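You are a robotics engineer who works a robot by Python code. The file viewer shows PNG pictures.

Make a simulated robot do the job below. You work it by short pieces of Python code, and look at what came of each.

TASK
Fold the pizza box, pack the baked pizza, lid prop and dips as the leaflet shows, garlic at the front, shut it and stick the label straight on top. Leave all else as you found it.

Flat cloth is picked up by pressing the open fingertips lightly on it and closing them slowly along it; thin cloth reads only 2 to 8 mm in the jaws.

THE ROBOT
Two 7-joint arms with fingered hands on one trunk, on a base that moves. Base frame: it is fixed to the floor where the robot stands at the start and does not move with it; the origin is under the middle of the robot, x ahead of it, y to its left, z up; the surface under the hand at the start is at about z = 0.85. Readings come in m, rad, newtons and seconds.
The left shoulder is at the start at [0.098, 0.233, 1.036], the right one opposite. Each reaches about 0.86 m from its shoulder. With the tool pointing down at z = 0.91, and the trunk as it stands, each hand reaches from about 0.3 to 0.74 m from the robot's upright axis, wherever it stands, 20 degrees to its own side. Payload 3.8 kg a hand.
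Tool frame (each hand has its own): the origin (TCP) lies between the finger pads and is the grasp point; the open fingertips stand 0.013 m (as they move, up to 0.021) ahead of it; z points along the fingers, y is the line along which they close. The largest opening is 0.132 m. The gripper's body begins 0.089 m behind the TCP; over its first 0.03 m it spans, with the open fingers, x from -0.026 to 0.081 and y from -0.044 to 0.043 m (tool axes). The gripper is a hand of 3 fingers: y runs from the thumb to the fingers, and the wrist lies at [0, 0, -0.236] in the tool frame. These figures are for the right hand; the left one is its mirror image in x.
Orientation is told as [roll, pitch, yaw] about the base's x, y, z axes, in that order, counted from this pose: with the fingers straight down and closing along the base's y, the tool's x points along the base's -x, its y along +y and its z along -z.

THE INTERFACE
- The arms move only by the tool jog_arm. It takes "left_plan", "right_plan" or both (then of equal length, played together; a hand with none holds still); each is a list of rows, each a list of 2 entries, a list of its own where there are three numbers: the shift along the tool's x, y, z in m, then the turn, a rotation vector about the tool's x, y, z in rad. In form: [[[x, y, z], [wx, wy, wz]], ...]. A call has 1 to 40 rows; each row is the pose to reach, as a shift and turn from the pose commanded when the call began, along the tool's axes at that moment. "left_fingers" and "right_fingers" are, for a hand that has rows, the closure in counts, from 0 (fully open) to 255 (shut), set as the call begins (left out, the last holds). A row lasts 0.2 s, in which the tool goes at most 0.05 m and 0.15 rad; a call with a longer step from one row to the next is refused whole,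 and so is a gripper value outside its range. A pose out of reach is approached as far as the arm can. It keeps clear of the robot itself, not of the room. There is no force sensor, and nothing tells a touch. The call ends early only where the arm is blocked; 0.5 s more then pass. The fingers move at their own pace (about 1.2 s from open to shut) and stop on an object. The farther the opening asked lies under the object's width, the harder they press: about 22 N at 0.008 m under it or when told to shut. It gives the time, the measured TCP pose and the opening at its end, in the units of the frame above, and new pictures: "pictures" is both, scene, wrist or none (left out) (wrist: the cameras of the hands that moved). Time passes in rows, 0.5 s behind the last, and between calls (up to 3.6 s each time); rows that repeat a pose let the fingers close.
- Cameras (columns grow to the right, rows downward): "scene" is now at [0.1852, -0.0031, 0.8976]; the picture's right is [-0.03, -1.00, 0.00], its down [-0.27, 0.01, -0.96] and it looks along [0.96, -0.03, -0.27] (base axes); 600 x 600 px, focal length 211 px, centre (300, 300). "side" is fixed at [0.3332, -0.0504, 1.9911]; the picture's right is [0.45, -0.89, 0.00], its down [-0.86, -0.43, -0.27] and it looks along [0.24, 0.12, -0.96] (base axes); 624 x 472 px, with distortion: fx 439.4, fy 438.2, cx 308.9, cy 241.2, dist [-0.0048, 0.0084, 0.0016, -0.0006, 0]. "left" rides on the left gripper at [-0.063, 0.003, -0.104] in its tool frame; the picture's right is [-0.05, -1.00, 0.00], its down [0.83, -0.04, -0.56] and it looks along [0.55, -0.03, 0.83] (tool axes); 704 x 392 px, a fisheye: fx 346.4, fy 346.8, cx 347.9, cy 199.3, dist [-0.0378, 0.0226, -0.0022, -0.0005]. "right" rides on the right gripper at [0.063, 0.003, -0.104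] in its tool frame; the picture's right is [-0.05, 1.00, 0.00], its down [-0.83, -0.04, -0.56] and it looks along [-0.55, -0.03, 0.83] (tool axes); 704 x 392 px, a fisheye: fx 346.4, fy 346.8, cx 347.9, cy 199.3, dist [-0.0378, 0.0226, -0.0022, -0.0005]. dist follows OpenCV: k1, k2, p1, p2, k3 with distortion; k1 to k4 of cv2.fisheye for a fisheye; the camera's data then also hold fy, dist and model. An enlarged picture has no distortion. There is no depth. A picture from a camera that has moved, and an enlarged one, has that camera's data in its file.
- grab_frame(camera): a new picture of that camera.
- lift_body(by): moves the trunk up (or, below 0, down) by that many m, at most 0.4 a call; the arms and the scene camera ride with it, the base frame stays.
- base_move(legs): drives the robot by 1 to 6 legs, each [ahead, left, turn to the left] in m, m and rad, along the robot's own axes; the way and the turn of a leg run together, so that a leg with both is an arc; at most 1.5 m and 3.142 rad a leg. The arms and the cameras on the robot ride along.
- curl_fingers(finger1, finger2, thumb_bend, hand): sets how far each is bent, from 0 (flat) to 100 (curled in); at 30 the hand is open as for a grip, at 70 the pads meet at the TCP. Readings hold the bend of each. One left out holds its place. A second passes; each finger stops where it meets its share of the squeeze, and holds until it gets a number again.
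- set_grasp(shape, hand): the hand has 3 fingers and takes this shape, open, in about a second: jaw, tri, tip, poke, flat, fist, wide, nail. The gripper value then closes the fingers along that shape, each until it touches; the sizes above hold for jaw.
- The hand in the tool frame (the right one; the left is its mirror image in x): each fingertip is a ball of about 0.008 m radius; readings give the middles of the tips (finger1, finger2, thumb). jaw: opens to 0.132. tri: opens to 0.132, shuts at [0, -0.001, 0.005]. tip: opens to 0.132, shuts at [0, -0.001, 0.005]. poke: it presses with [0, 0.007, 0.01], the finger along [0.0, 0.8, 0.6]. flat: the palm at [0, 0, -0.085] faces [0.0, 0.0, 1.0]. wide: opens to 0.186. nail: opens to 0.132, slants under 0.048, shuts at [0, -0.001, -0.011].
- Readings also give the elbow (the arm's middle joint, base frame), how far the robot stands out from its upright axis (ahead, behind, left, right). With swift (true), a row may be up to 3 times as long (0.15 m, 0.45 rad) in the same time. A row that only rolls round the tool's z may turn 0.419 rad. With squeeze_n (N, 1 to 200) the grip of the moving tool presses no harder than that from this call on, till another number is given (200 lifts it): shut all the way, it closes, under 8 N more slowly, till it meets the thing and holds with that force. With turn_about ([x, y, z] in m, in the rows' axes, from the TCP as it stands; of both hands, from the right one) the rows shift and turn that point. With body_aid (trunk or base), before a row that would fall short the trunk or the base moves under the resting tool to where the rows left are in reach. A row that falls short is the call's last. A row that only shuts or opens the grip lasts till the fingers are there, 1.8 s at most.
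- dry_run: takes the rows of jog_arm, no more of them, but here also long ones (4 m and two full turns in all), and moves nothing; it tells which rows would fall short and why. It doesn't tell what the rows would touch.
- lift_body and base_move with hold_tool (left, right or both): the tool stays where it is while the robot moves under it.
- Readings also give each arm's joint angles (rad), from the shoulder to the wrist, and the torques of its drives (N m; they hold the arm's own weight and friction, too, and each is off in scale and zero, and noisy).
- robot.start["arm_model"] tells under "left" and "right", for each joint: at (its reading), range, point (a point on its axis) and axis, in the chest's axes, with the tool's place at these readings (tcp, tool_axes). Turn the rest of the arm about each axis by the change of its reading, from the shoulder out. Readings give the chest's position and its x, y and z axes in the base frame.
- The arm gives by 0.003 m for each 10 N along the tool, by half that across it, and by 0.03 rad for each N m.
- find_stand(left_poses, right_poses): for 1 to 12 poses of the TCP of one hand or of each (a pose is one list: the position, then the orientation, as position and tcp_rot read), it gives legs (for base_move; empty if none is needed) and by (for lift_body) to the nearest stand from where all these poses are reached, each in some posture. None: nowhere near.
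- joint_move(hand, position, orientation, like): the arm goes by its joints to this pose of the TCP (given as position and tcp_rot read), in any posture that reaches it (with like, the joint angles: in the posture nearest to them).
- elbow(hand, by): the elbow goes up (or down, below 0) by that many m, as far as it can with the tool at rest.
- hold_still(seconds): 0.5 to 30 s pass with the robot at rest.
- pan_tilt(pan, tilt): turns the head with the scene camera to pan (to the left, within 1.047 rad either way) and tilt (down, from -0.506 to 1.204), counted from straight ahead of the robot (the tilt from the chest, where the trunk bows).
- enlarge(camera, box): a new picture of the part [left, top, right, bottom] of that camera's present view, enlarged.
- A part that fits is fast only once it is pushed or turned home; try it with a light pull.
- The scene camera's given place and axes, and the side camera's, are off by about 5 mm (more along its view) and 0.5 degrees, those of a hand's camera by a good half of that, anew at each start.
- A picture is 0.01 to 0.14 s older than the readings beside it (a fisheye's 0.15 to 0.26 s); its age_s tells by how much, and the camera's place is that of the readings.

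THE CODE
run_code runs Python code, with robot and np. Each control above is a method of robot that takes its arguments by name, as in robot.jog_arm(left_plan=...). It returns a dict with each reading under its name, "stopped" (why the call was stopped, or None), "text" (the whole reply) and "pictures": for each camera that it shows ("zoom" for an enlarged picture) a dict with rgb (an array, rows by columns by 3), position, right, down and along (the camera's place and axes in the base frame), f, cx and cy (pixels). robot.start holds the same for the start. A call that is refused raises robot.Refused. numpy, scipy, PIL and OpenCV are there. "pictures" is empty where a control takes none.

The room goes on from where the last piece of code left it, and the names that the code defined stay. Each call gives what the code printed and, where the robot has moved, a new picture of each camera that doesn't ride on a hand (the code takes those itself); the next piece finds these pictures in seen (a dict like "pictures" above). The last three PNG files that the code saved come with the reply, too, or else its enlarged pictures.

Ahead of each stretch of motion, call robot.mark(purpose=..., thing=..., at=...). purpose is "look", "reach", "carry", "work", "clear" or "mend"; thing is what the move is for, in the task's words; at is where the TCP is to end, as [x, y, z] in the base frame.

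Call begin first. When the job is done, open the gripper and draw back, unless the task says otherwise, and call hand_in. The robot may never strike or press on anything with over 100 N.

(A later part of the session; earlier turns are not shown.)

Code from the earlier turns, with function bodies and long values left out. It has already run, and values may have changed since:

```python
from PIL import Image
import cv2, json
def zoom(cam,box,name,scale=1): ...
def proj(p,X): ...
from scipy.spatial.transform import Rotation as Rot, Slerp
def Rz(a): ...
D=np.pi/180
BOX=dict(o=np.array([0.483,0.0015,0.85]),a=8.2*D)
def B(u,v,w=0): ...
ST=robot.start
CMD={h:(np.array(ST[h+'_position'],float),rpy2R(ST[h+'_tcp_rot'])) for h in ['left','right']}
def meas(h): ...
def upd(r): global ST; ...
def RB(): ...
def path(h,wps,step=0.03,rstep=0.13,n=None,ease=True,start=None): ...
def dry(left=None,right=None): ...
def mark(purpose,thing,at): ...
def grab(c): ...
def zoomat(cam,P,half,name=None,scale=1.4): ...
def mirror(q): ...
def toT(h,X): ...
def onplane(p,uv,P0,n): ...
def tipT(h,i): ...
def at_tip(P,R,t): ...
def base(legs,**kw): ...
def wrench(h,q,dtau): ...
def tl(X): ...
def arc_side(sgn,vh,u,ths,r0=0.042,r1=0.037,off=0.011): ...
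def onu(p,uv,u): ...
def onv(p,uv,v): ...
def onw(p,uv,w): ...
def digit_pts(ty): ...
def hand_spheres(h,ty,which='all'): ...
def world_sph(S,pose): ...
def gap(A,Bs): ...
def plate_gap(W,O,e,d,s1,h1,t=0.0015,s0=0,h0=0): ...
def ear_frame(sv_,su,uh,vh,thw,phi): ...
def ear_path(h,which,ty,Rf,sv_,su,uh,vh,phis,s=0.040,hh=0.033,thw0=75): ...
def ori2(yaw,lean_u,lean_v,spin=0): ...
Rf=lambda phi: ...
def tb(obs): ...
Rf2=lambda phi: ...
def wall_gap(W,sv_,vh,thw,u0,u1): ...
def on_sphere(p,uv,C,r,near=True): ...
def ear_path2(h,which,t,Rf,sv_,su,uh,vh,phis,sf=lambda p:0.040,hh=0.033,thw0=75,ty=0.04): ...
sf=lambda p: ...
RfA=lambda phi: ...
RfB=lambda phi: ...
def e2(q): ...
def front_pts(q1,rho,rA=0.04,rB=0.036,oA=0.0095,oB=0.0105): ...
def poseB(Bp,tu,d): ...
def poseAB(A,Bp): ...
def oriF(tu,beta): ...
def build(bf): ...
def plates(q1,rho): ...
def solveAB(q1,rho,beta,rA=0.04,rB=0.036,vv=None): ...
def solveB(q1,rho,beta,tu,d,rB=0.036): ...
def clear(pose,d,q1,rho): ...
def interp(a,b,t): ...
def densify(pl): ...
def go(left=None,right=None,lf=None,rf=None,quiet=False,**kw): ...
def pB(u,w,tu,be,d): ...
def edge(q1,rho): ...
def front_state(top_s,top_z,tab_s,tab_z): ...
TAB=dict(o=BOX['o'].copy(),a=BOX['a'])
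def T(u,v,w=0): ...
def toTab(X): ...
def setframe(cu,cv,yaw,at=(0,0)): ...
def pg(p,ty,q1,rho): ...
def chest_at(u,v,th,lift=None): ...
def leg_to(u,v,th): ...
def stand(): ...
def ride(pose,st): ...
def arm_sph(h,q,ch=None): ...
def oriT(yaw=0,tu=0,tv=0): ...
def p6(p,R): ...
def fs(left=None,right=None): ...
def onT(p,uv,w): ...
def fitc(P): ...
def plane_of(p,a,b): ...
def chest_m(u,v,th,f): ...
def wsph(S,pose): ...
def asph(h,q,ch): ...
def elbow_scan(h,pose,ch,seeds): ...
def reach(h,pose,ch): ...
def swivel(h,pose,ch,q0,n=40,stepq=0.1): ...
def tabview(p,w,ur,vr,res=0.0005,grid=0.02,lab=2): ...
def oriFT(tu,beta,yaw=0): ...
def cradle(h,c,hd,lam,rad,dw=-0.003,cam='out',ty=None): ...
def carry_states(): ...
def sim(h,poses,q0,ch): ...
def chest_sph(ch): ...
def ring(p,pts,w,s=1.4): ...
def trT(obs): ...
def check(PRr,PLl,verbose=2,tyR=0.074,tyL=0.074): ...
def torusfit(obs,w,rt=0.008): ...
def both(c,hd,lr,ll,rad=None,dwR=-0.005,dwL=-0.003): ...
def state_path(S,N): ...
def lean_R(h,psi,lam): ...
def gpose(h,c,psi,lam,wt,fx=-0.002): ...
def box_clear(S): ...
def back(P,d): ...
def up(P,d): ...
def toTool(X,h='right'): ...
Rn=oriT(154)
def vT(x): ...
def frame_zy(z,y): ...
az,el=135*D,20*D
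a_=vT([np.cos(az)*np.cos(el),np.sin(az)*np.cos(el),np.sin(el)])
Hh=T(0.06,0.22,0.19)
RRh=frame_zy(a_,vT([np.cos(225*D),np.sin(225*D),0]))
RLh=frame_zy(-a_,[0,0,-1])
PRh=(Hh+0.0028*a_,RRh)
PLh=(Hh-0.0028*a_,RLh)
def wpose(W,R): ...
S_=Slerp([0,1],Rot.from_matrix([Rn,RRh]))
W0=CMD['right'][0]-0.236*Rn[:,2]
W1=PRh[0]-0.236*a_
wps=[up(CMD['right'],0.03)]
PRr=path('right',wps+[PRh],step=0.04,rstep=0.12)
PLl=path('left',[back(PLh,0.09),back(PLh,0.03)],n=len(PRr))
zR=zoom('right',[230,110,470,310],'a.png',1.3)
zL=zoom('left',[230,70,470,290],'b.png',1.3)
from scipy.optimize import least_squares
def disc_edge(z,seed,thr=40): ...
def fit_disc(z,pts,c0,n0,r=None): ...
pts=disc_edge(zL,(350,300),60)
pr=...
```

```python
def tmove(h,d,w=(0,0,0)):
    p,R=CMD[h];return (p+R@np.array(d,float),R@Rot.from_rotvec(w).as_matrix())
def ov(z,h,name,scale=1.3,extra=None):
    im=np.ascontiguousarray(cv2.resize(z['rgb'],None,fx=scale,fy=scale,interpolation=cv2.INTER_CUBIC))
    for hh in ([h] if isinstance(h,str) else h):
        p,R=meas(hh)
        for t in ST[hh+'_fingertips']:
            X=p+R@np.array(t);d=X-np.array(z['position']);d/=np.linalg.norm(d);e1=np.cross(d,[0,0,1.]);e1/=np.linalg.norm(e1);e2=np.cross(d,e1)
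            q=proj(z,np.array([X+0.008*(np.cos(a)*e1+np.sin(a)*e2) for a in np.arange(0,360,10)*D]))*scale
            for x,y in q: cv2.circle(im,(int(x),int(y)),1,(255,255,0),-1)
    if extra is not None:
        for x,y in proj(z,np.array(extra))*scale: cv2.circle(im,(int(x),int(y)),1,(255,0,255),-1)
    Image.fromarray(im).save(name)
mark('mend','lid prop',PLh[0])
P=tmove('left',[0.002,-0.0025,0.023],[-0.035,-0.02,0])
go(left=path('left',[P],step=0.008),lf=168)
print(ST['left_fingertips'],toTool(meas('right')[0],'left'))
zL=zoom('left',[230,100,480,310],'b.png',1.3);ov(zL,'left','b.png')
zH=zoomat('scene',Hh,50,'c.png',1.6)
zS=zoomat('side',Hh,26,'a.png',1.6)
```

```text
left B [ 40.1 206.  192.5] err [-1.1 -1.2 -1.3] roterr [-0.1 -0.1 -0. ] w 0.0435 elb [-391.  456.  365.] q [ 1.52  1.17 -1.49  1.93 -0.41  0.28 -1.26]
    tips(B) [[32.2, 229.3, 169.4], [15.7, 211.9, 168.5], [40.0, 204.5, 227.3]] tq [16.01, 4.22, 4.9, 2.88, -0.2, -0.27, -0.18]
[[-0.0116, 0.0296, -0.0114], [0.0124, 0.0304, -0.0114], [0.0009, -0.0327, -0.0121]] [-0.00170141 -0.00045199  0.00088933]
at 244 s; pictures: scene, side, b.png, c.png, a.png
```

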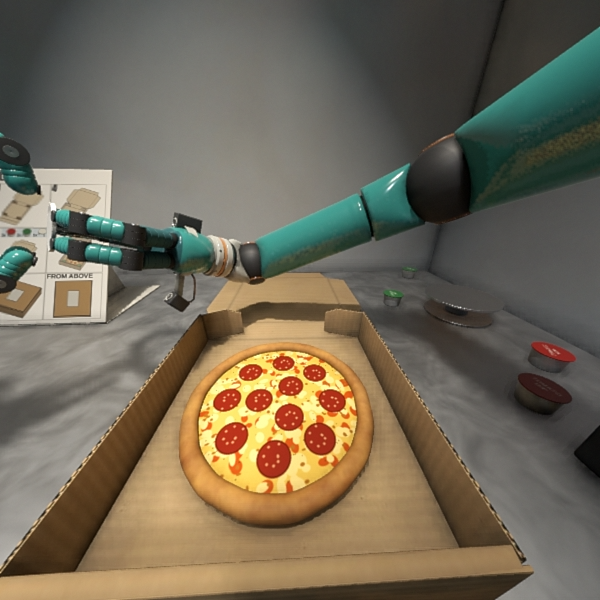

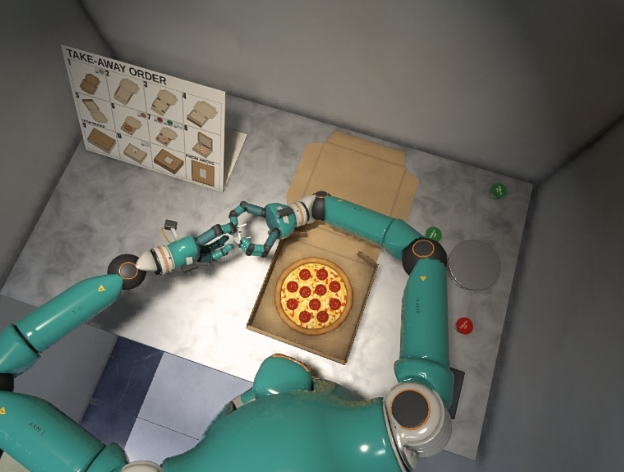

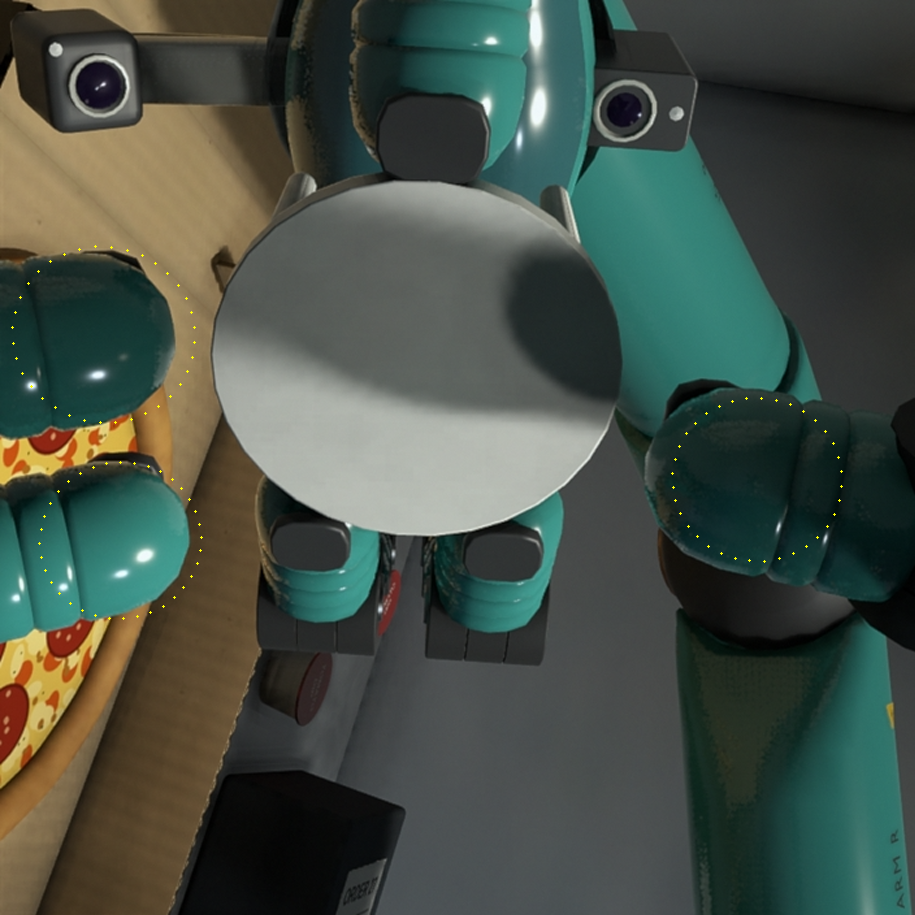

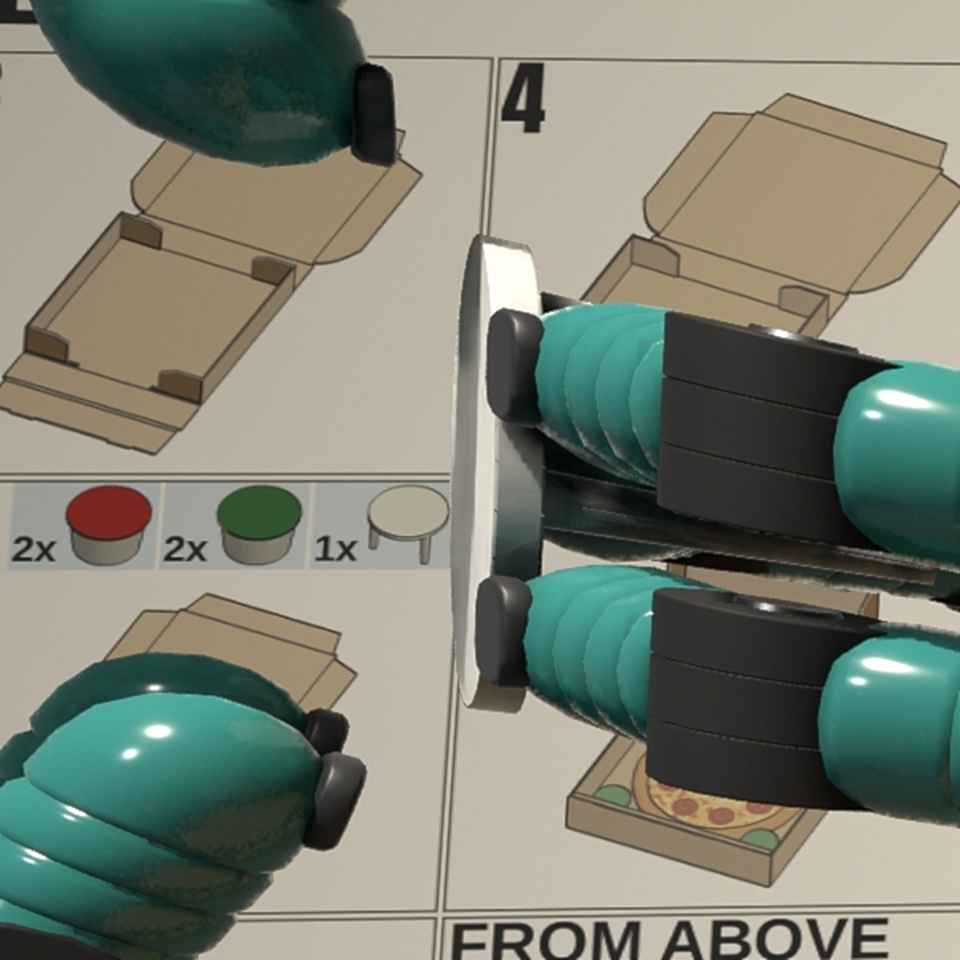

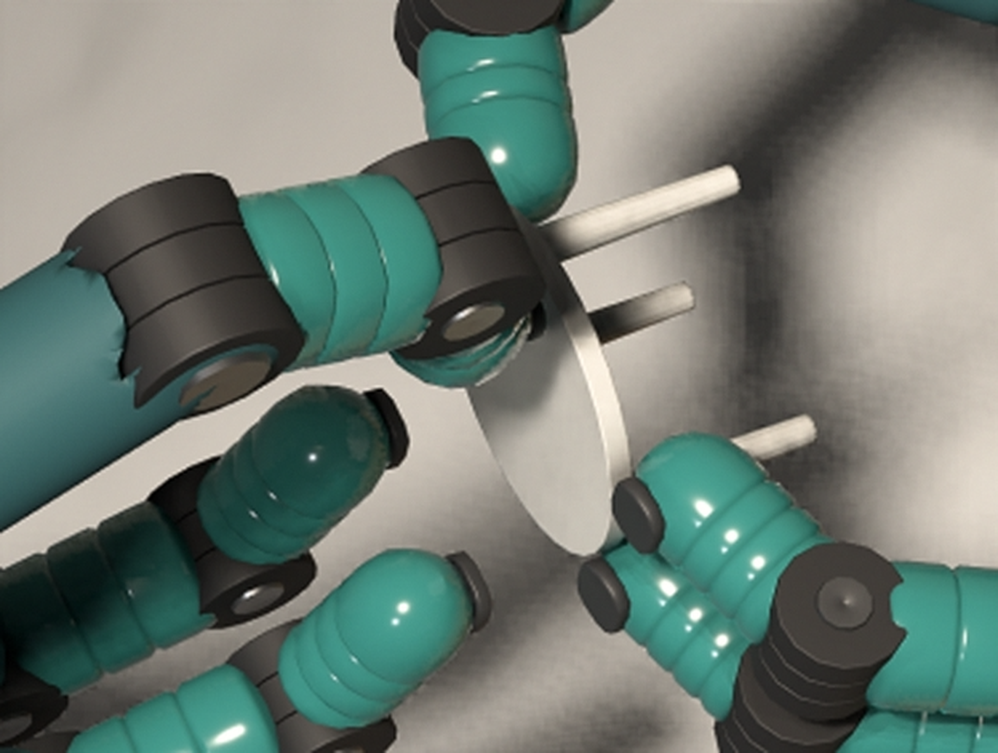

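```python
pl,Rl=meas('left')
def onx(z,uv,s,x): return toTool(onplane(z,np.array(uv)/s,pl+Rl[:,0]*x,Rl[:,0]),'left').round(4)
for nm,uv,x in [('th nail front edge',(395,163),0),('th nail back',(355,158),0),('far f front',(346,722),-0.012),('near f front',(365,768),0.012),('near f back',(322,762),0.012),('top out',(482,237),0),('top in',(528,245),0),('bot out',(470,707),0),('bot in',(517,712),0)]:
    print(nm,onx(zH,uv,1.6,x))
pts=disc_edge(zL,(300,360),45)
pe=np.array([(430,181),(330,196),(250,258),(213,345),(230,440),(310,513),(420,535),(520,515),(590,450),(621,365),(600,275),(540,208)])/1.3
for r_ in (0.022,0.0225):
    c,n,e=fit_disc(zL,pe,Hh,a_,r_);print(r_,'L',toTool(c,'left').round(4),(meas('left')[1].T@n).round(3),e)
# side camera: disc face centre vs the two left finger nails
c,n,e=fit_disc(zS,np.array([(470,392),(500,470),(540,535),(585,555),(608,530),(610,480),(595,400),(570,330)])/1.6,Hh,a_,0.0222);print(toTool(c,'left').round(4),e)
for uv,y in [((315,448),0.030),((402,610),0.030)]:
    print(toTool(onplane(zS,np.array(uv)/1.6,pl+Rl[:,1]*y,Rl[:,1]),'left').round(4))
print(toTool(onplane(zS,np.array([538,392])/1.6,pl,Rl[:,1]),'left').round(4))
```

```text
th nail front edge [ 0.     -0.0265 -0.0011]
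th nail back [-0.     -0.026  -0.0033]
far f front [-0.012   0.0258 -0.0017]
near f front [ 0.012   0.026  -0.0012]
near f back [ 0.012   0.0259 -0.0036]
top out [ 0.     -0.022   0.0041]
top in [-0.     -0.0224  0.0068]
bot out [0.     0.021  0.0052]
bot in [-0.      0.0209  0.0081]
0.022 L [-0.0004  0.0007  0.0029] [-0.016 -0.049 -0.999] 0.00010239261663305688
0.0225 L [0.0011 0.0006 0.0053] [-0.016 -0.049 -0.999] 0.00010474337693195702
[-0.0294  0.0772  0.0354] 7.174784467215055e-05
[-0.0149  0.03   -0.0104]
[ 0.0082  0.03   -0.0095]
[-0.0016  0.      0.0068]
at 244 s; pictures: none, as the robot has not moved
```

```python
P=tmove('left',[0.0,-0.0003,0.0085],[0.028,0,0])
go(left=path('left',[P],step=0.005))
print(ST['left_fingertips'],toTool(meas('right')[0],'left'))
zL=zoom('left',[230,100,480,310],'b.png',1.3)
zH=zoomat('scene',Hh,50,'c.png',1.6)
```

```text
left B [ 45.9 201.4 189.3] err [-1.2 -0.5 -1.6] roterr [-0.1  0.2 -0. ] w 0.0435 elb [-384.  453.  351.] q [ 1.48  1.15 -1.46  1.92 -0.4   0.27 -1.28]
    tips(B) [[38.3, 224.2, 165.6], [21.9, 206.8, 164.8], [45.3, 200.6, 224.2]] tq [15.36, 4.94, 5.15, 3.12, -0.12, -0.33, -0.18]
[[-0.0116, 0.0296, -0.0114], [0.0124, 0.0304, -0.0114], [0.0009, -0.0327, -0.0121]] [-0.00119649 -0.00094073 -0.00718216]
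at 245 s; pictures: scene, side, b.png, c.png
```

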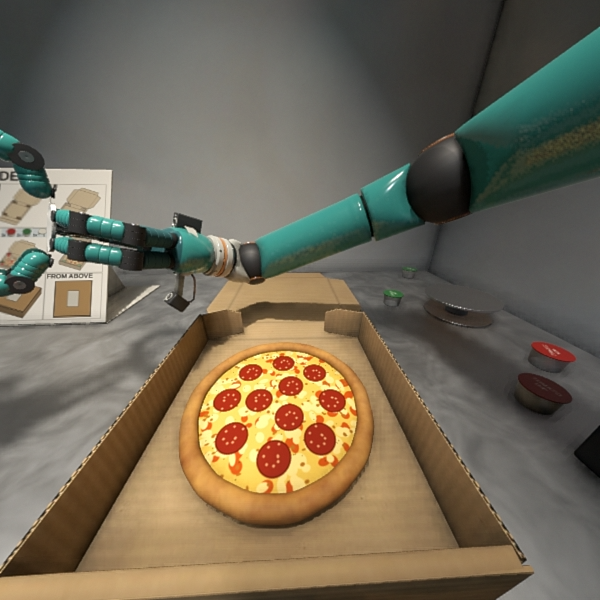

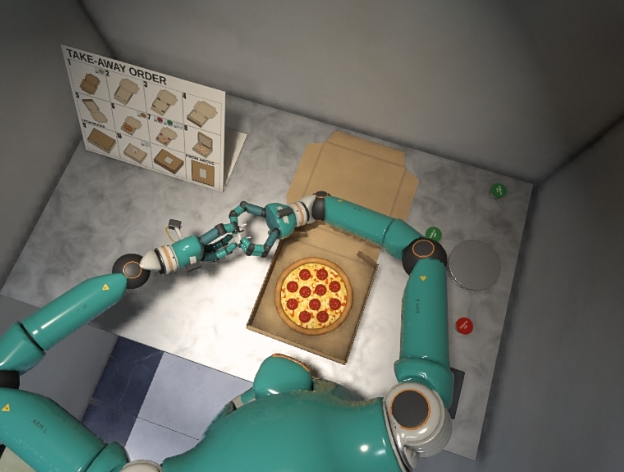

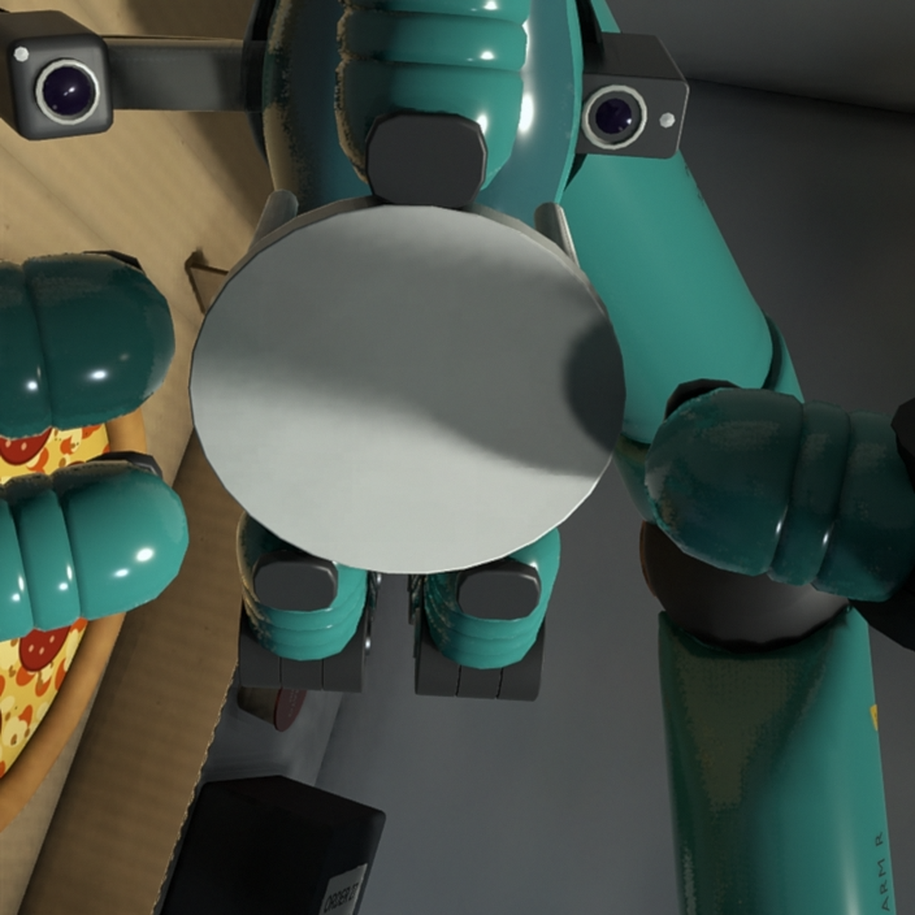

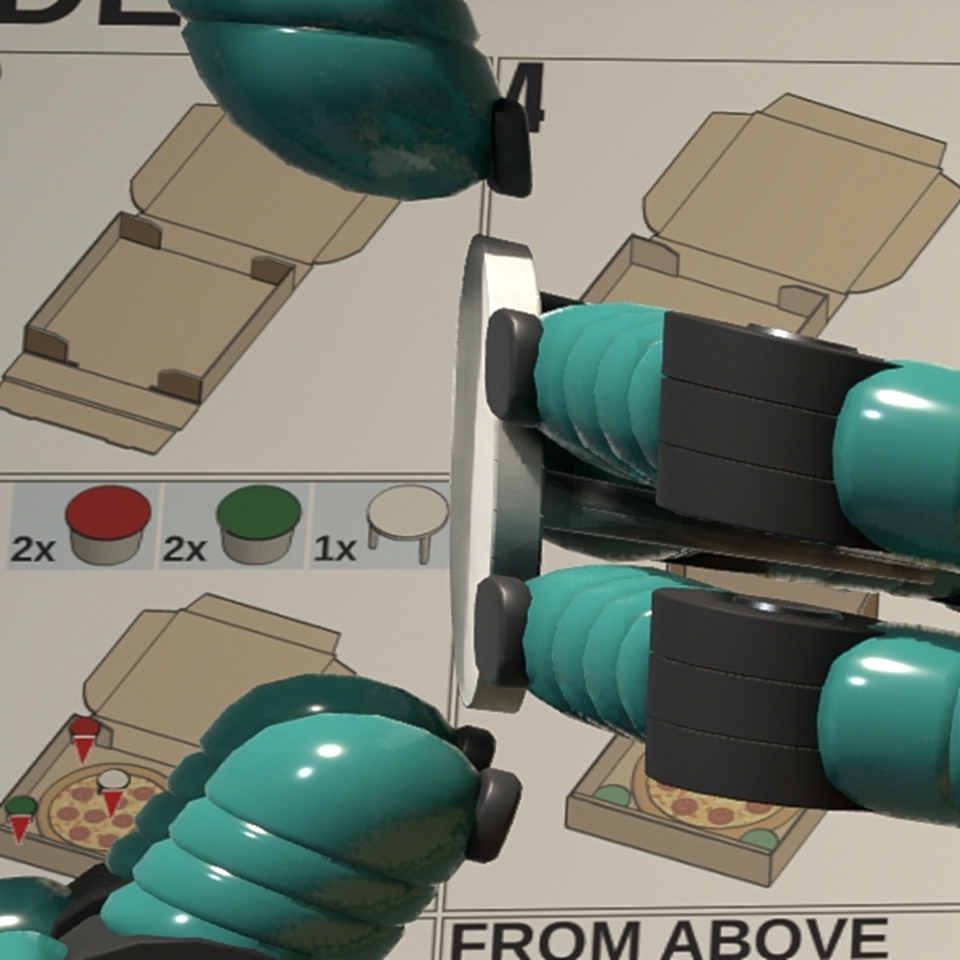

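```python
go(left=[CMD['left']]*3,lf=255,squeeze_n=5)
print(ST['left_fingertips'],ST['right_fingertips'],ST['right_gripper_width'])
zL=zoom('left',[230,100,480,310],'b.png',1.3)
zH=zoomat('scene',Hh,50,'c.png',1.6)
```

```text
left B [ 45.8 201.3 189.4] err [-1.3 -0.6 -1.5] roterr [-0.1  0.2 -0. ] w 0.0349 elb [-384.  453.  351.] q [ 1.48  1.15 -1.46  1.92 -0.4   0.27 -1.28]
    tips(B) [[39.4, 222.6, 168.2], [23.6, 206.1, 169.7], [44.9, 202.5, 218.3]] tq [15.34, 5.4, 5.47, 2.31, -0.15, -0.55, -0.19]
[[-0.0113, 0.0266, -0.0105], [0.0116, 0.0253, -0.0114], [-0.0004, -0.0266, -0.0115]] [[0.0123, 0.0241, -0.0107], [-0.0124, 0.0253, -0.0113], [0.0003, -0.0268, -0.0122]] 0.0345
at 247 s; pictures: scene, side, b.png, c.png
```

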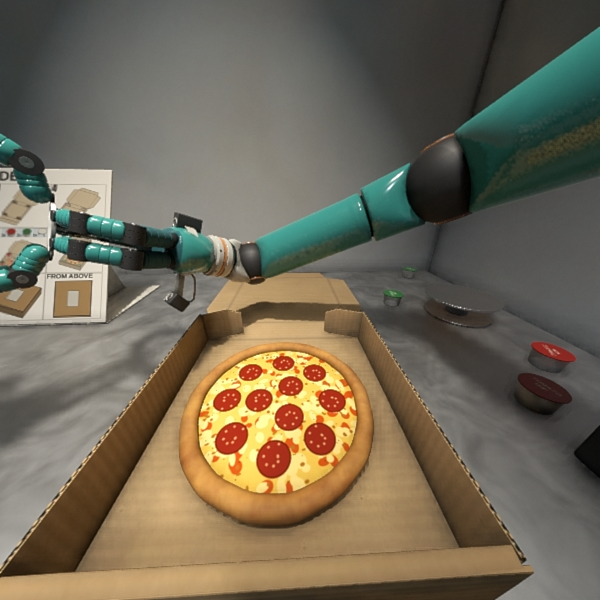

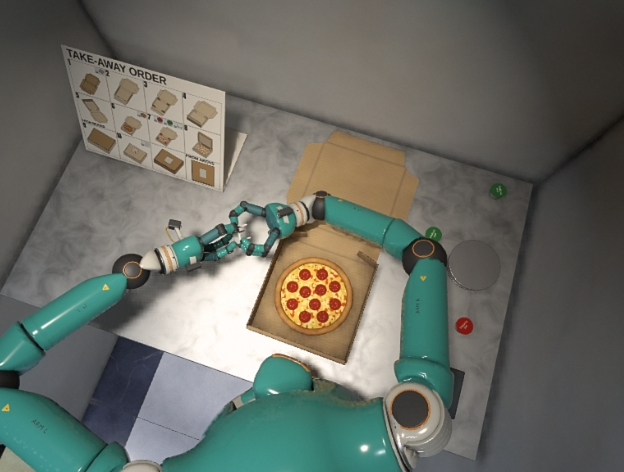

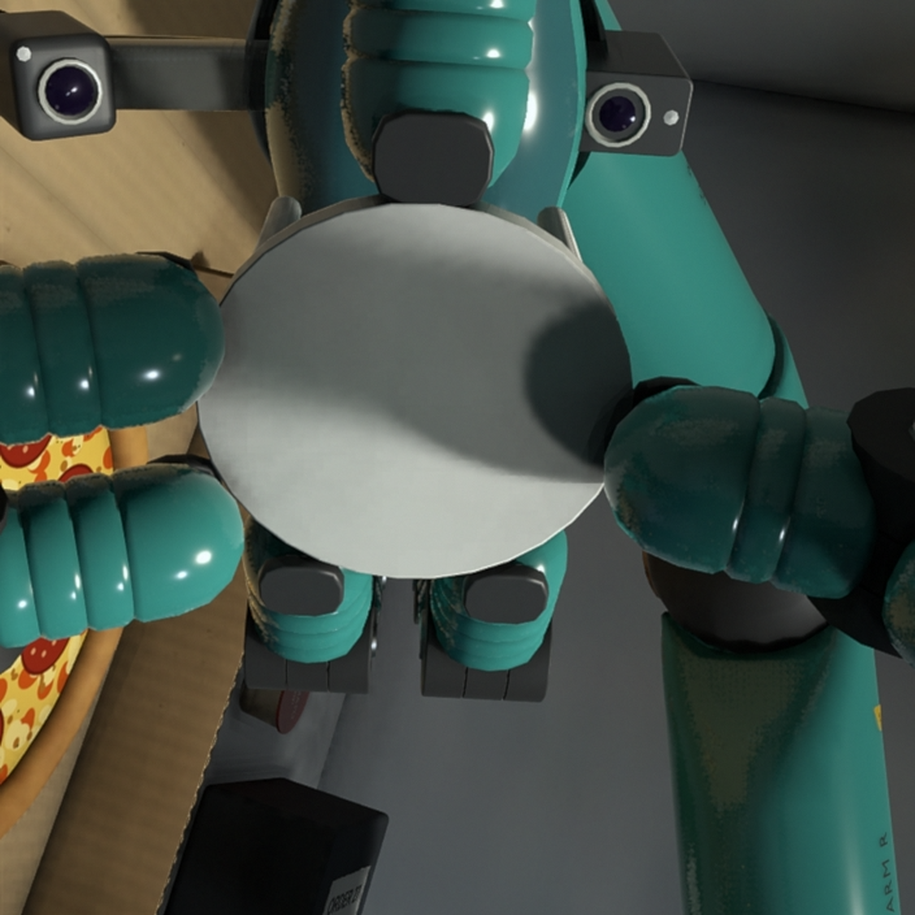

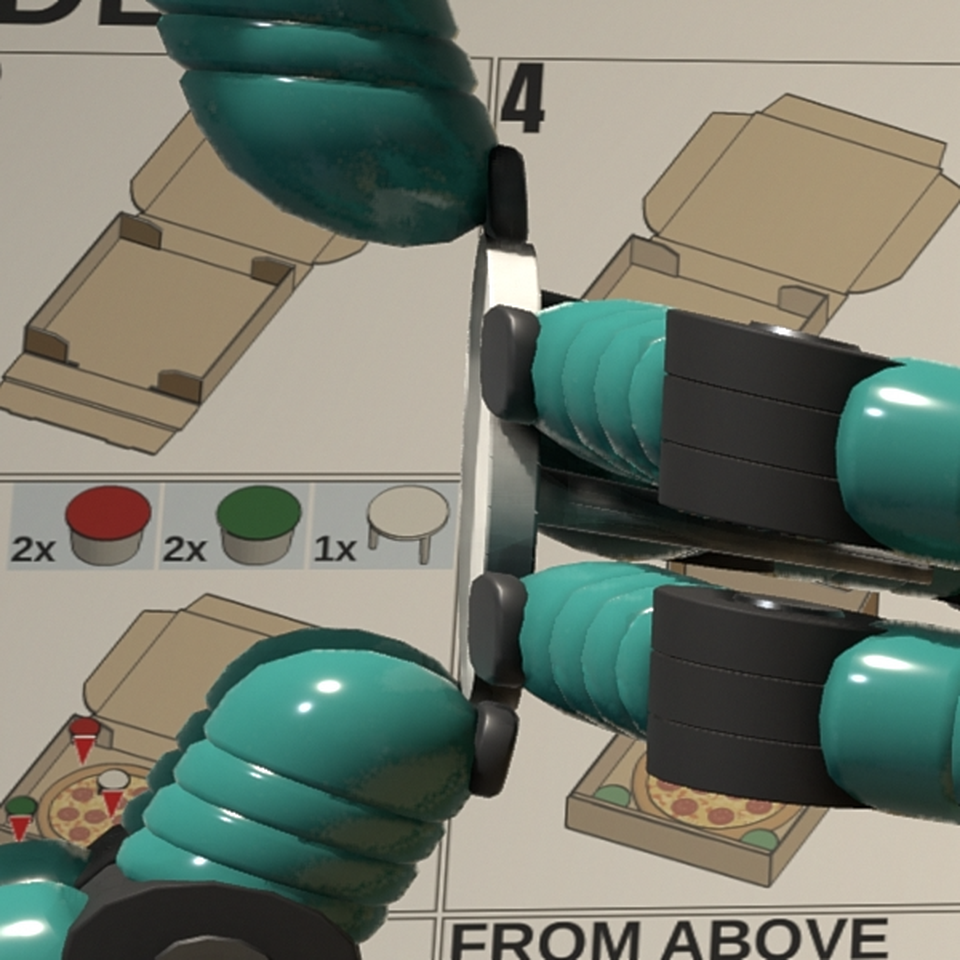

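```python
Pr=CMD['right']
mark('clear','lid prop',back(Pr,0.05)[0])
go(right=[Pr,Pr,back(Pr,0.004),back(Pr,0.015),back(Pr,0.032),back(Pr,0.05)],rf=130)
print(ST['left_fingertips'],ST['left_gripper_width'])
zL=zoom('left',[230,100,480,310],'b.png',1.3)
zH=zoomat('scene',Hh,50,'c.png',1.6)
```

```text
right B [ 76.3 173.8 172.6] err [-0.6 -2.1 -1.3] roterr [ 0.1 -0.3  0.2] w 0.0648 elb [ 118. -218.  231.] q [ 1.2   0.77 -1.42  1.1   0.37  1.39 -0.58]
    tips(B) [[45.7, 147.6, 161.1], [51.7, 141.9, 183.8], [105.5, 203.6, 173.0]] tq [14.86, 5.52, 5.99, 0.45, 0.72, 0.47, 0.04]
[[-0.0113, 0.0266, -0.0105], [0.0116, 0.0253, -0.0114], [-0.0004, -0.0266, -0.0115]] 0.0348
at 249 s; pictures: scene, side, b.png, c.png
```

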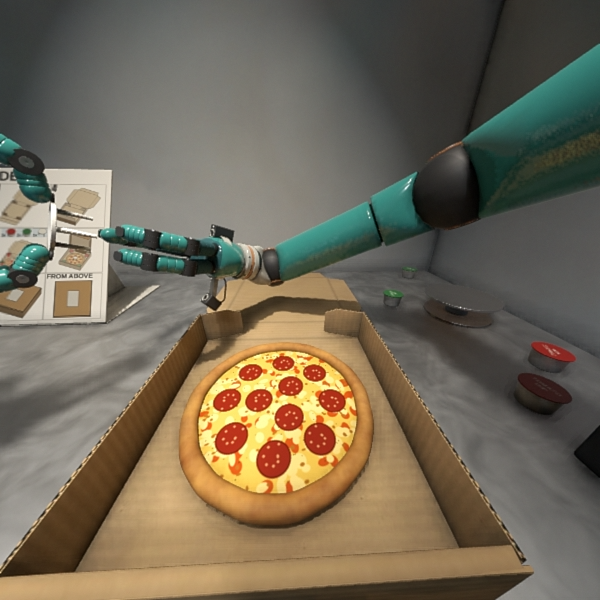

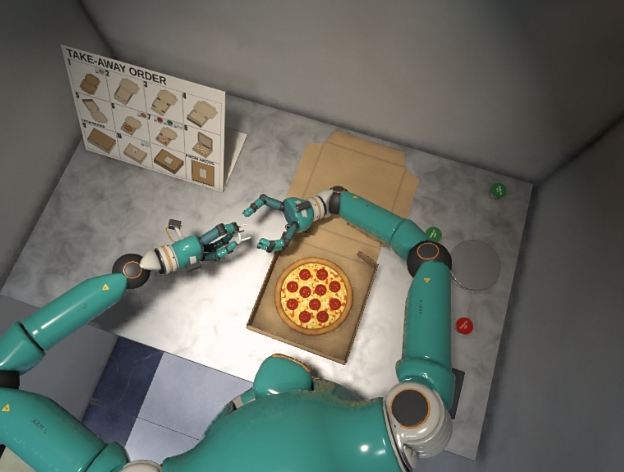

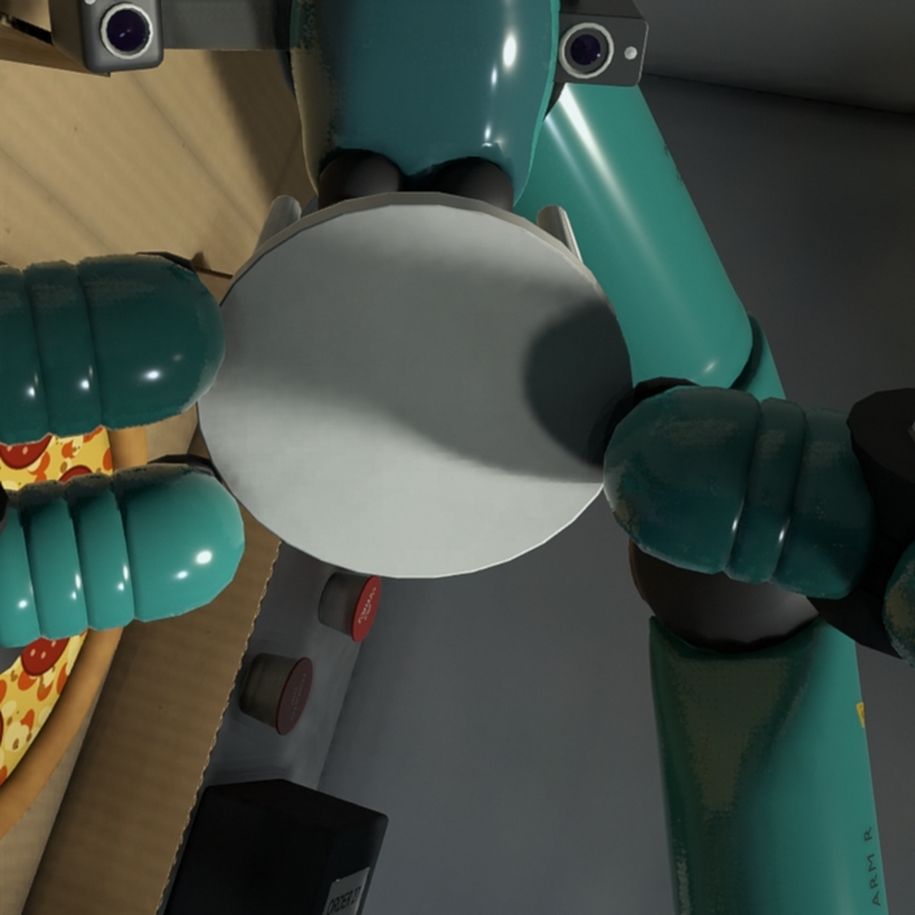

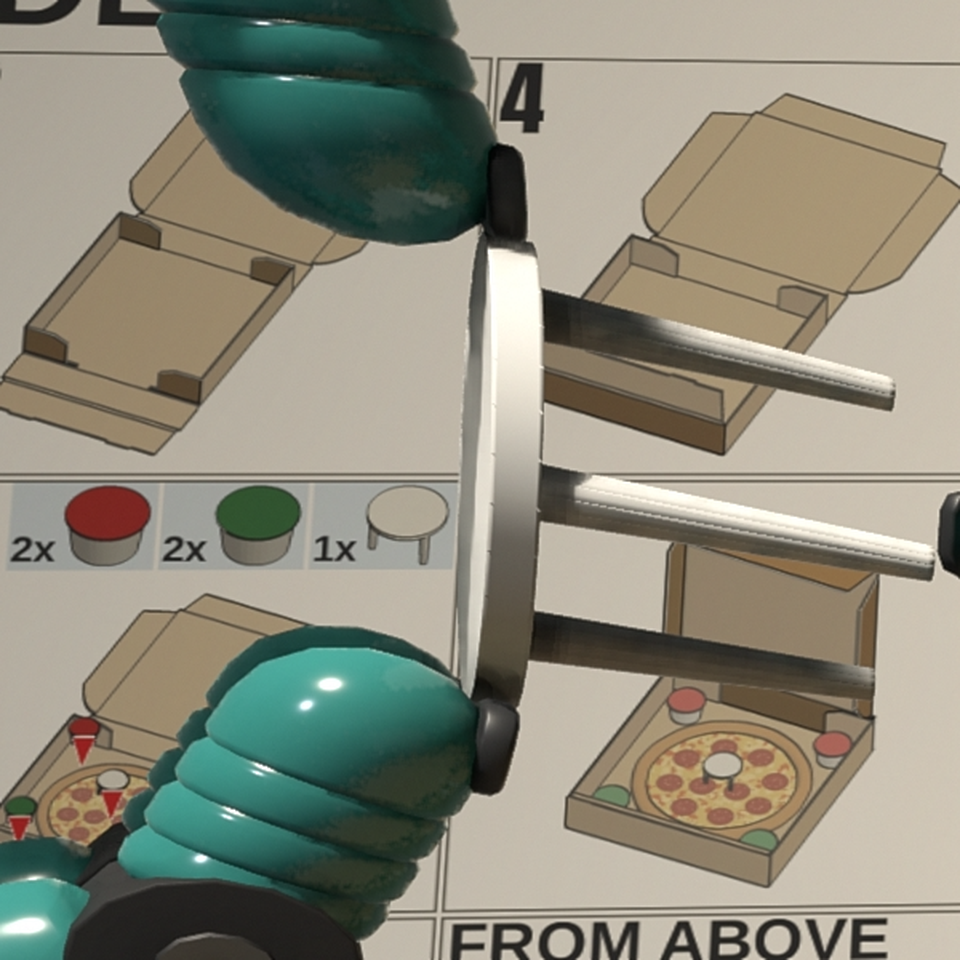

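```python
from scipy.optimize import minimize
def bpose(h,c,psi,lam,wt,fx=-0.002,mu=0):
    R=Rz(BOX['a']-TAB['a'])@Rz(psi*D)@oriT(180 if h=='right' else 0,lam,mu);e=np.array([np.cos(psi*D),np.sin(psi*D)])
    return at_tip(B(c[0]-fx*e[0],c[1]-fx*e[1],c[2]+wt),R,[0,0,0.0045])
hs=hand_spheres('right',0.031)
for lam in (10,15,20,25,30,35,40):
  for nm,c0,ps0 in [('FR',(-0.089,-0.091),221),('FL',(-0.091,0.089),135)]:
    def f(x):
        S=world_sph(hs,bpose('right',(x[0]/1000,x[1]/1000,0.003),x[2],lam,0.017,0))
        return -min(min(box_clear(S)),np.hypot(x[0],x[1])/1000-0.1215)*1000
    best=min((minimize(f,[c0[0]*1000+i,c0[1]*1000-i*np.sign(c0[0]*c0[1]),ps0+j],method='Nelder-Mead',options=dict(xatol=0.05,fatol=0.01,initial_simplex=np.array([c0[0]*1000+i,c0[1]*1000-i*np.sign(c0[0]*c0[1]),ps0+j])+np.r_[np.zeros((1,3)),np.diag([3,3,6])])) for i in (-5,0,5) for j in (-20,0,20)),key=lambda s:s.fun)
    print(lam,nm,best.x.round(1),round(-best.fun,1))
z=zoomat('scene',T(0.0,-0.284,0.012),22,'a.png',1.4)
z2=zoomat('side',T(0.267,-0.236,0.024),20,'b.png',1.4)
```

```text
10 FR [ -61.9 -108.1  261.1] 3.1
10 FL [-106.6   66.8  171.3] 4.3
15 FR [ -63.5 -107.9  260.8] 3.7
15 FL [-106.9   66.5  171. ] 4.4
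20 FR [ -64.4 -107.5  259.3] 3.8
20 FL [-107.4   65.9  170.8] 4.5
25 FR [-80.1 -94.5 230.4] 2.4
25 FL [-107.5   65.6  170.5] 4.5
30 FR [-85.9 -90.7 223.3] 3.4
30 FL [-104.1   70.9  163.6] 4.4
35 FR [-85.4 -92.1 226.1] 4.1
35 FL [-104.8   70.1  165.1] 4.6
40 FR [-84.7 -93.3 229.3] 4.6
40 FL [-94.5  83.9 143.1] 4.8
at 249 s; pictures: a.png, b.png
```

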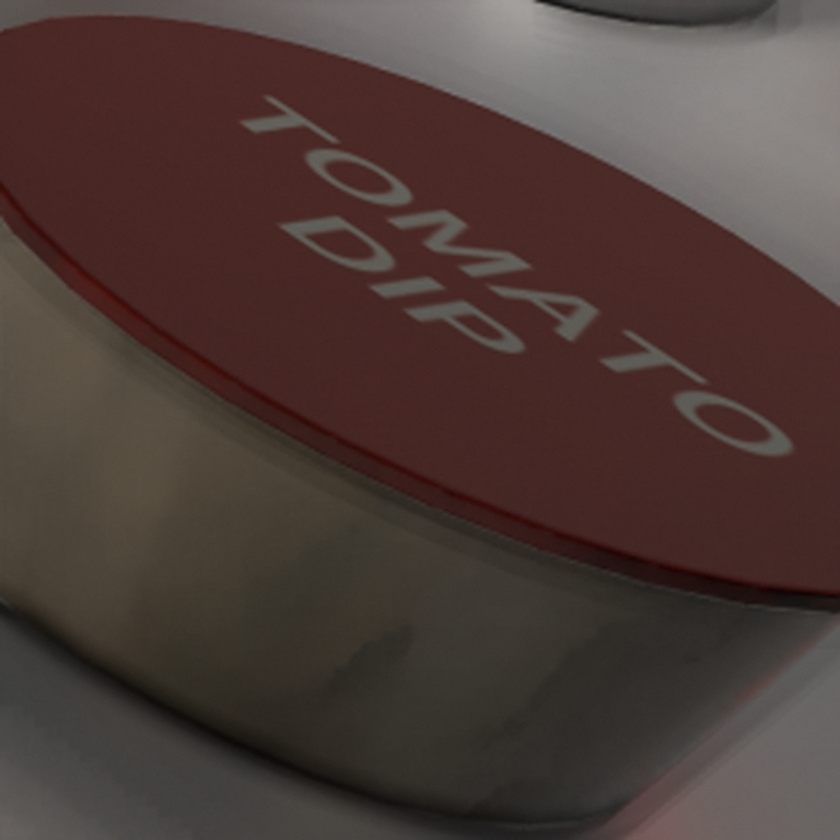

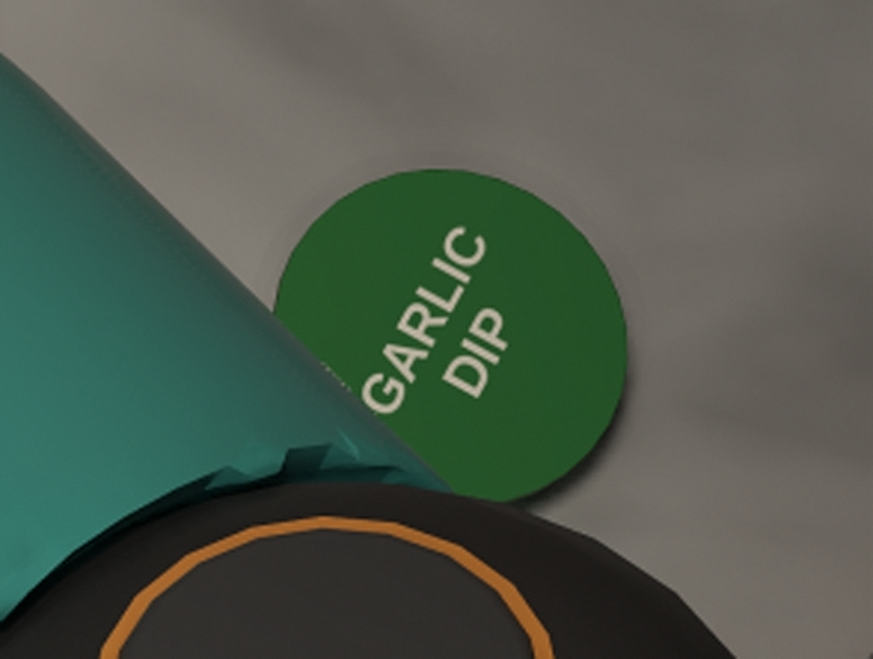

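```python
def lean2(h,psi,lam,below):
    y0=(180 if h=='right' else 0)+(180 if below else 0)
    return Rz(psi*D)@oriT(y0,lam,0)
def gp(h,c,psi,lam,wt,below,fx=0.0):
    R=lean2(h,psi,lam,below);e=np.array([np.cos(psi*D),np.sin(psi*D)])
    return at_tip(T(c[0]-fx*e[0],c[1]-fx*e[1],c[2]+wt),R,[0,0,0.0045])
def b2t(u,v,w=0): return toTab(B(u,v,w))
G1=np.array([0.267,-0.236,-0.001])
Pg1=gp('right',G1,134,33,0.017,True)
Pg1a=(Pg1[0]+np.array([0,0,0.03])-0.03*Pg1[1][:,2],Pg1[1])
S_=Slerp([0,1],Rot.from_matrix([CMD['right'][1],Pg1a[1]]))
W0=CMD['right'][0]-0.236*CMD['right'][1][:,2];W1=Pg1a[0]-0.236*Pg1a[1][:,2]
wps=[wpose(W0+(W1-W0)*t+np.array([0,0,dz]),S_(r).as_matrix()) for t,r,dz in [(0.25,0.25,0.05),(0.55,0.6,0.07),(0.8,0.85,0.04)]]
PRr=path('right',wps+[Pg1a],step=0.04,rstep=0.12)
RLp=oriT(40)
PLa=(B(0,0,0.062),RLp)
S2=Slerp([0,1],Rot.from_matrix([CMD['left'][1],RLp]))
PLl=path('left',[(T(0.045,0.17,0.165),S2(0.3).as_matrix()),(T(0.02,0.06,0.125),S2(0.8).as_matrix()),PLa],n=len(PRr)+1)
print(len(PRr),[list(toTab(p[0]).round(3)) for p in PRr[::2]])
check(PRr,PLl,2,0.05,0.03)
dry(left=PLl,right=PRr)
```

```text
16 [[0.095, 0.169, 0.181], [0.106, 0.127, 0.19], [0.123, 0.075, 0.188], [0.151, 0.012, 0.169], [0.182, -0.055, 0.146], [0.215, -0.12, 0.12], [0.244, -0.177, 0.099], [0.268, -0.226, 0.082]]
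0 R e0.000 d0.555 [ 0.13  -0.229  0.251] [ 1.2  0.9 -1.4  1.2  0.3  1.3 -0.6] | L e0.000 d0.407 [-0.36  0.48  0.38] [ 1.6  1.1 -1.6  1.9 -0.4  0.2 -1.2] gap 0.045 body 0.190 minv -0.283
2 R e0.000 d0.530 [ 0.137 -0.274  0.296] [ 1.3  1.1 -1.5  1.4  0.3  1.3 -0.5] | L e0.000 d0.397 [-0.33  0.46  0.43] [ 1.8  1.1 -1.8  2.  -0.5  0.2 -1.1] gap 0.055 body 0.182 minv -0.326
4 R e0.000 d0.514 [ 0.131 -0.314  0.337] [ 1.4  1.2 -1.6  1.4  0.1  1.3 -0.4] | L e0.000 d0.389 [-0.3   0.42  0.48] [ 2.1  1.  -2.   2.  -0.5  0.2 -0.9] gap 0.086 body 0.158 minv -0.367
6 R e0.000 d0.512 [ 0.119 -0.347  0.367] [ 1.4  1.4 -1.6  1.4 -0.1  1.3 -0.4] | L e0.000 d0.387 [-0.27  0.37  0.53] [ 2.3  0.8 -2.2  2.  -0.4  0.2 -0.8] gap 0.130 body 0.125 minv -0.399
8 R e0.000 d0.518 [ 0.107 -0.37   0.384] [ 1.5  1.5 -1.7  1.4 -0.2  1.4 -0.4] | L e0.000 d0.394 [-0.23  0.29  0.57] [ 2.5  0.6 -2.3  2.  -0.4  0.2 -0.7] gap 0.175 body 0.086 minv -0.423
10 R e0.000 d0.532 [ 0.099 -0.384  0.389] [ 1.5  1.5 -1.7  1.3 -0.4  1.4 -0.4] | L e0.000 d0.414 [-0.21  0.22  0.58] [ 2.6  0.4 -2.3  1.9 -0.3  0.3 -0.6] gap 0.217 body 0.049 minv -0.436
12 R e0.000 d0.548 [ 0.095 -0.391  0.389] [ 1.5  1.5 -1.8  1.2 -0.5  1.4 -0.5] | L e0.000 d0.438 [-0.2   0.17  0.57] [ 2.6  0.2 -2.3  1.8 -0.3  0.5 -0.5] gap 0.252 body 0.022 minv -0.444
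14 R e0.000 d0.565 [ 0.095 -0.393  0.384] [ 1.4  1.5 -1.8  1.1 -0.5  1.5 -0.6] | L e0.000 d0.459 [-0.18  0.13  0.55] [ 2.6  0.1 -2.3  1.7 -0.2  0.6 -0.4] gap 0.245 body 0.001 minv -0.446
16 R e0.000 d0.574 [ 0.095 -0.393  0.381] [ 1.4  1.5 -1.8  1.1 -0.6  1.5 -0.6] | L e0.000 d0.481 [-0.17  0.1   0.52] [ 2.6 -0.1 -2.3  1.6 -0.2  0.6 -0.4] gap 0.221 body -0.017 minv -0.445
dry: every row is in reach
at 249 s; pictures: scene, side
```

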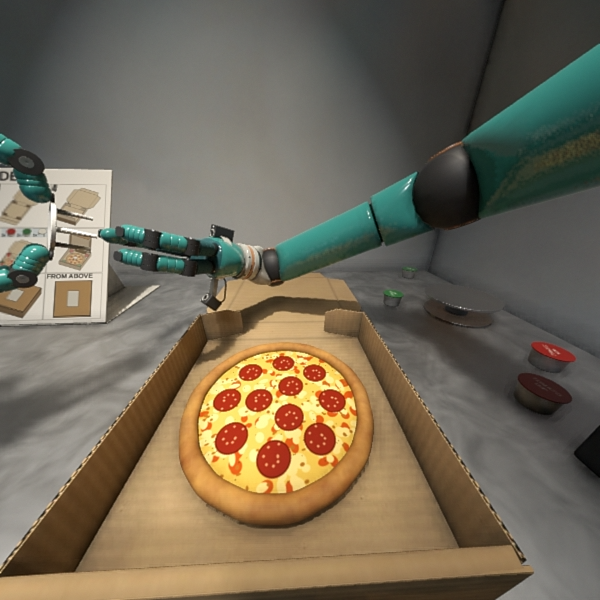

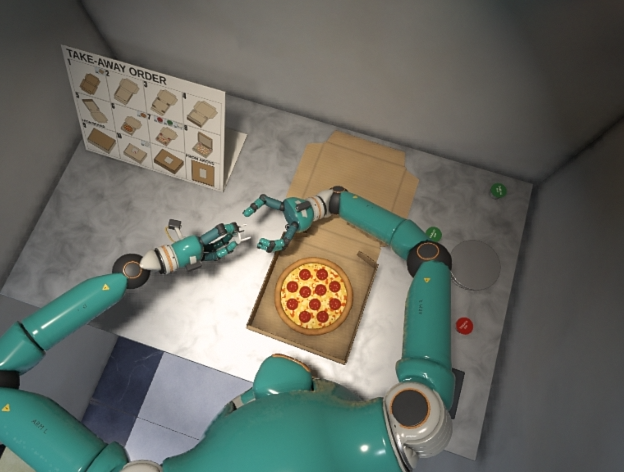

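```python
Pg1=gp('right',G1,145,33,0.017,True)
Pg1a=(Pg1[0]+np.array([0,0,0.02])-0.03*Pg1[1][:,2],Pg1[1])
S_=Slerp([0,1],Rot.from_matrix([CMD['right'][1],Pg1a[1]]))
W1=Pg1a[0]-0.236*Pg1a[1][:,2]
wps=[wpose(W0+(W1-W0)*t+np.array([0,0,dz]),S_(r).as_matrix()) for t,r,dz in [(0.25,0.25,0.05),(0.55,0.6,0.07),(0.8,0.85,0.04)]]
PRr=path('right',wps+[Pg1a],n=17)
PLl=path('left',[(T(0.05,0.17,0.165),S2(0.3).as_matrix()),(T(0.025,0.06,0.125),S2(0.8).as_matrix()),PLa],n=17)
mark('carry','lid prop',PLa[0])
r=upd(robot.set_grasp(shape='jaw',hand='right'))
go(left=PLl[:11],right=PRr[:11],rf=125)
print(toTab(ST['left_elbow']),toTab(ST['right_elbow']))
check(PRr[11:],PLl[11:],2,0.05,0.03)
```

```text
left B [ 17.8  60.5 133.4] err [1.  0.  0.3] roterr [0.3 0.  0.2] w 0.0348 elb [-227.  198.  576.] q [ 2.56  0.36 -2.27  1.84 -0.31  0.36 -0.53]
    tips(B) [[6.5, 89.0, 135.0], [-9.6, 72.7, 135.8], [32.5, 44.8, 152.9]] tq [13.93, 6.38, 0.47, -1.31, -0.28, -0.19, -0.15]
right B [ 198.7 -122.1  117.5] err [-0.2 -0.6  0.6] roterr [0.1 0.1 0.2] w 0.0674 elb [ 105. -381.  376.] q [ 1.47  1.44 -1.71  1.26 -0.4   1.51 -0.52]
    tips(B) [[178.0, -158.0, 104.0], [165.7, -148.3, 122.9], [221.5, -85.6, 116.3]] tq [11.59, 5.79, 5.63, -1.33, 0.66, 0.26, 0.04]
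[-0.21209353  0.21717098  0.5756    ] [ 0.10667674 -0.3688866   0.3762    ]
0 R e0.000 d0.551 [ 0.109 -0.368  0.378] [ 1.5  1.4 -1.7  1.2 -0.5  1.5 -0.6] | L e0.000 d0.433 [-0.2   0.19  0.57] [ 2.6  0.3 -2.3  1.8 -0.3  0.4 -0.5] gap 0.221 body 0.034 minv -0.420
2 R e0.000 d0.566 [ 0.108 -0.371  0.375] [ 1.4  1.5 -1.8  1.1 -0.5  1.5 -0.6] | L e0.000 d0.451 [-0.19  0.15  0.56] [ 2.6  0.1 -2.3  1.7 -0.3  0.5 -0.4] gap 0.250 body 0.011 minv -0.423
4 R e0.000 d0.582 [ 0.109 -0.37   0.369] [ 1.4  1.4 -1.8  1.  -0.6  1.6 -0.7] | L e0.000 d0.471 [-0.18  0.12  0.53] [ 2.6  0.  -2.3  1.6 -0.3  0.6 -0.4] gap 0.221 body -0.008 minv -0.422
5 R e0.000 d0.589 [ 0.11  -0.368  0.364] [ 1.4  1.4 -1.8  0.9 -0.6  1.6 -0.8] | L e0.000 d0.481 [-0.17  0.1   0.52] [ 2.6 -0.1 -2.3  1.6 -0.3  0.6 -0.4] gap 0.209 body -0.016 minv -0.420
at 254 s; pictures: scene, side
```

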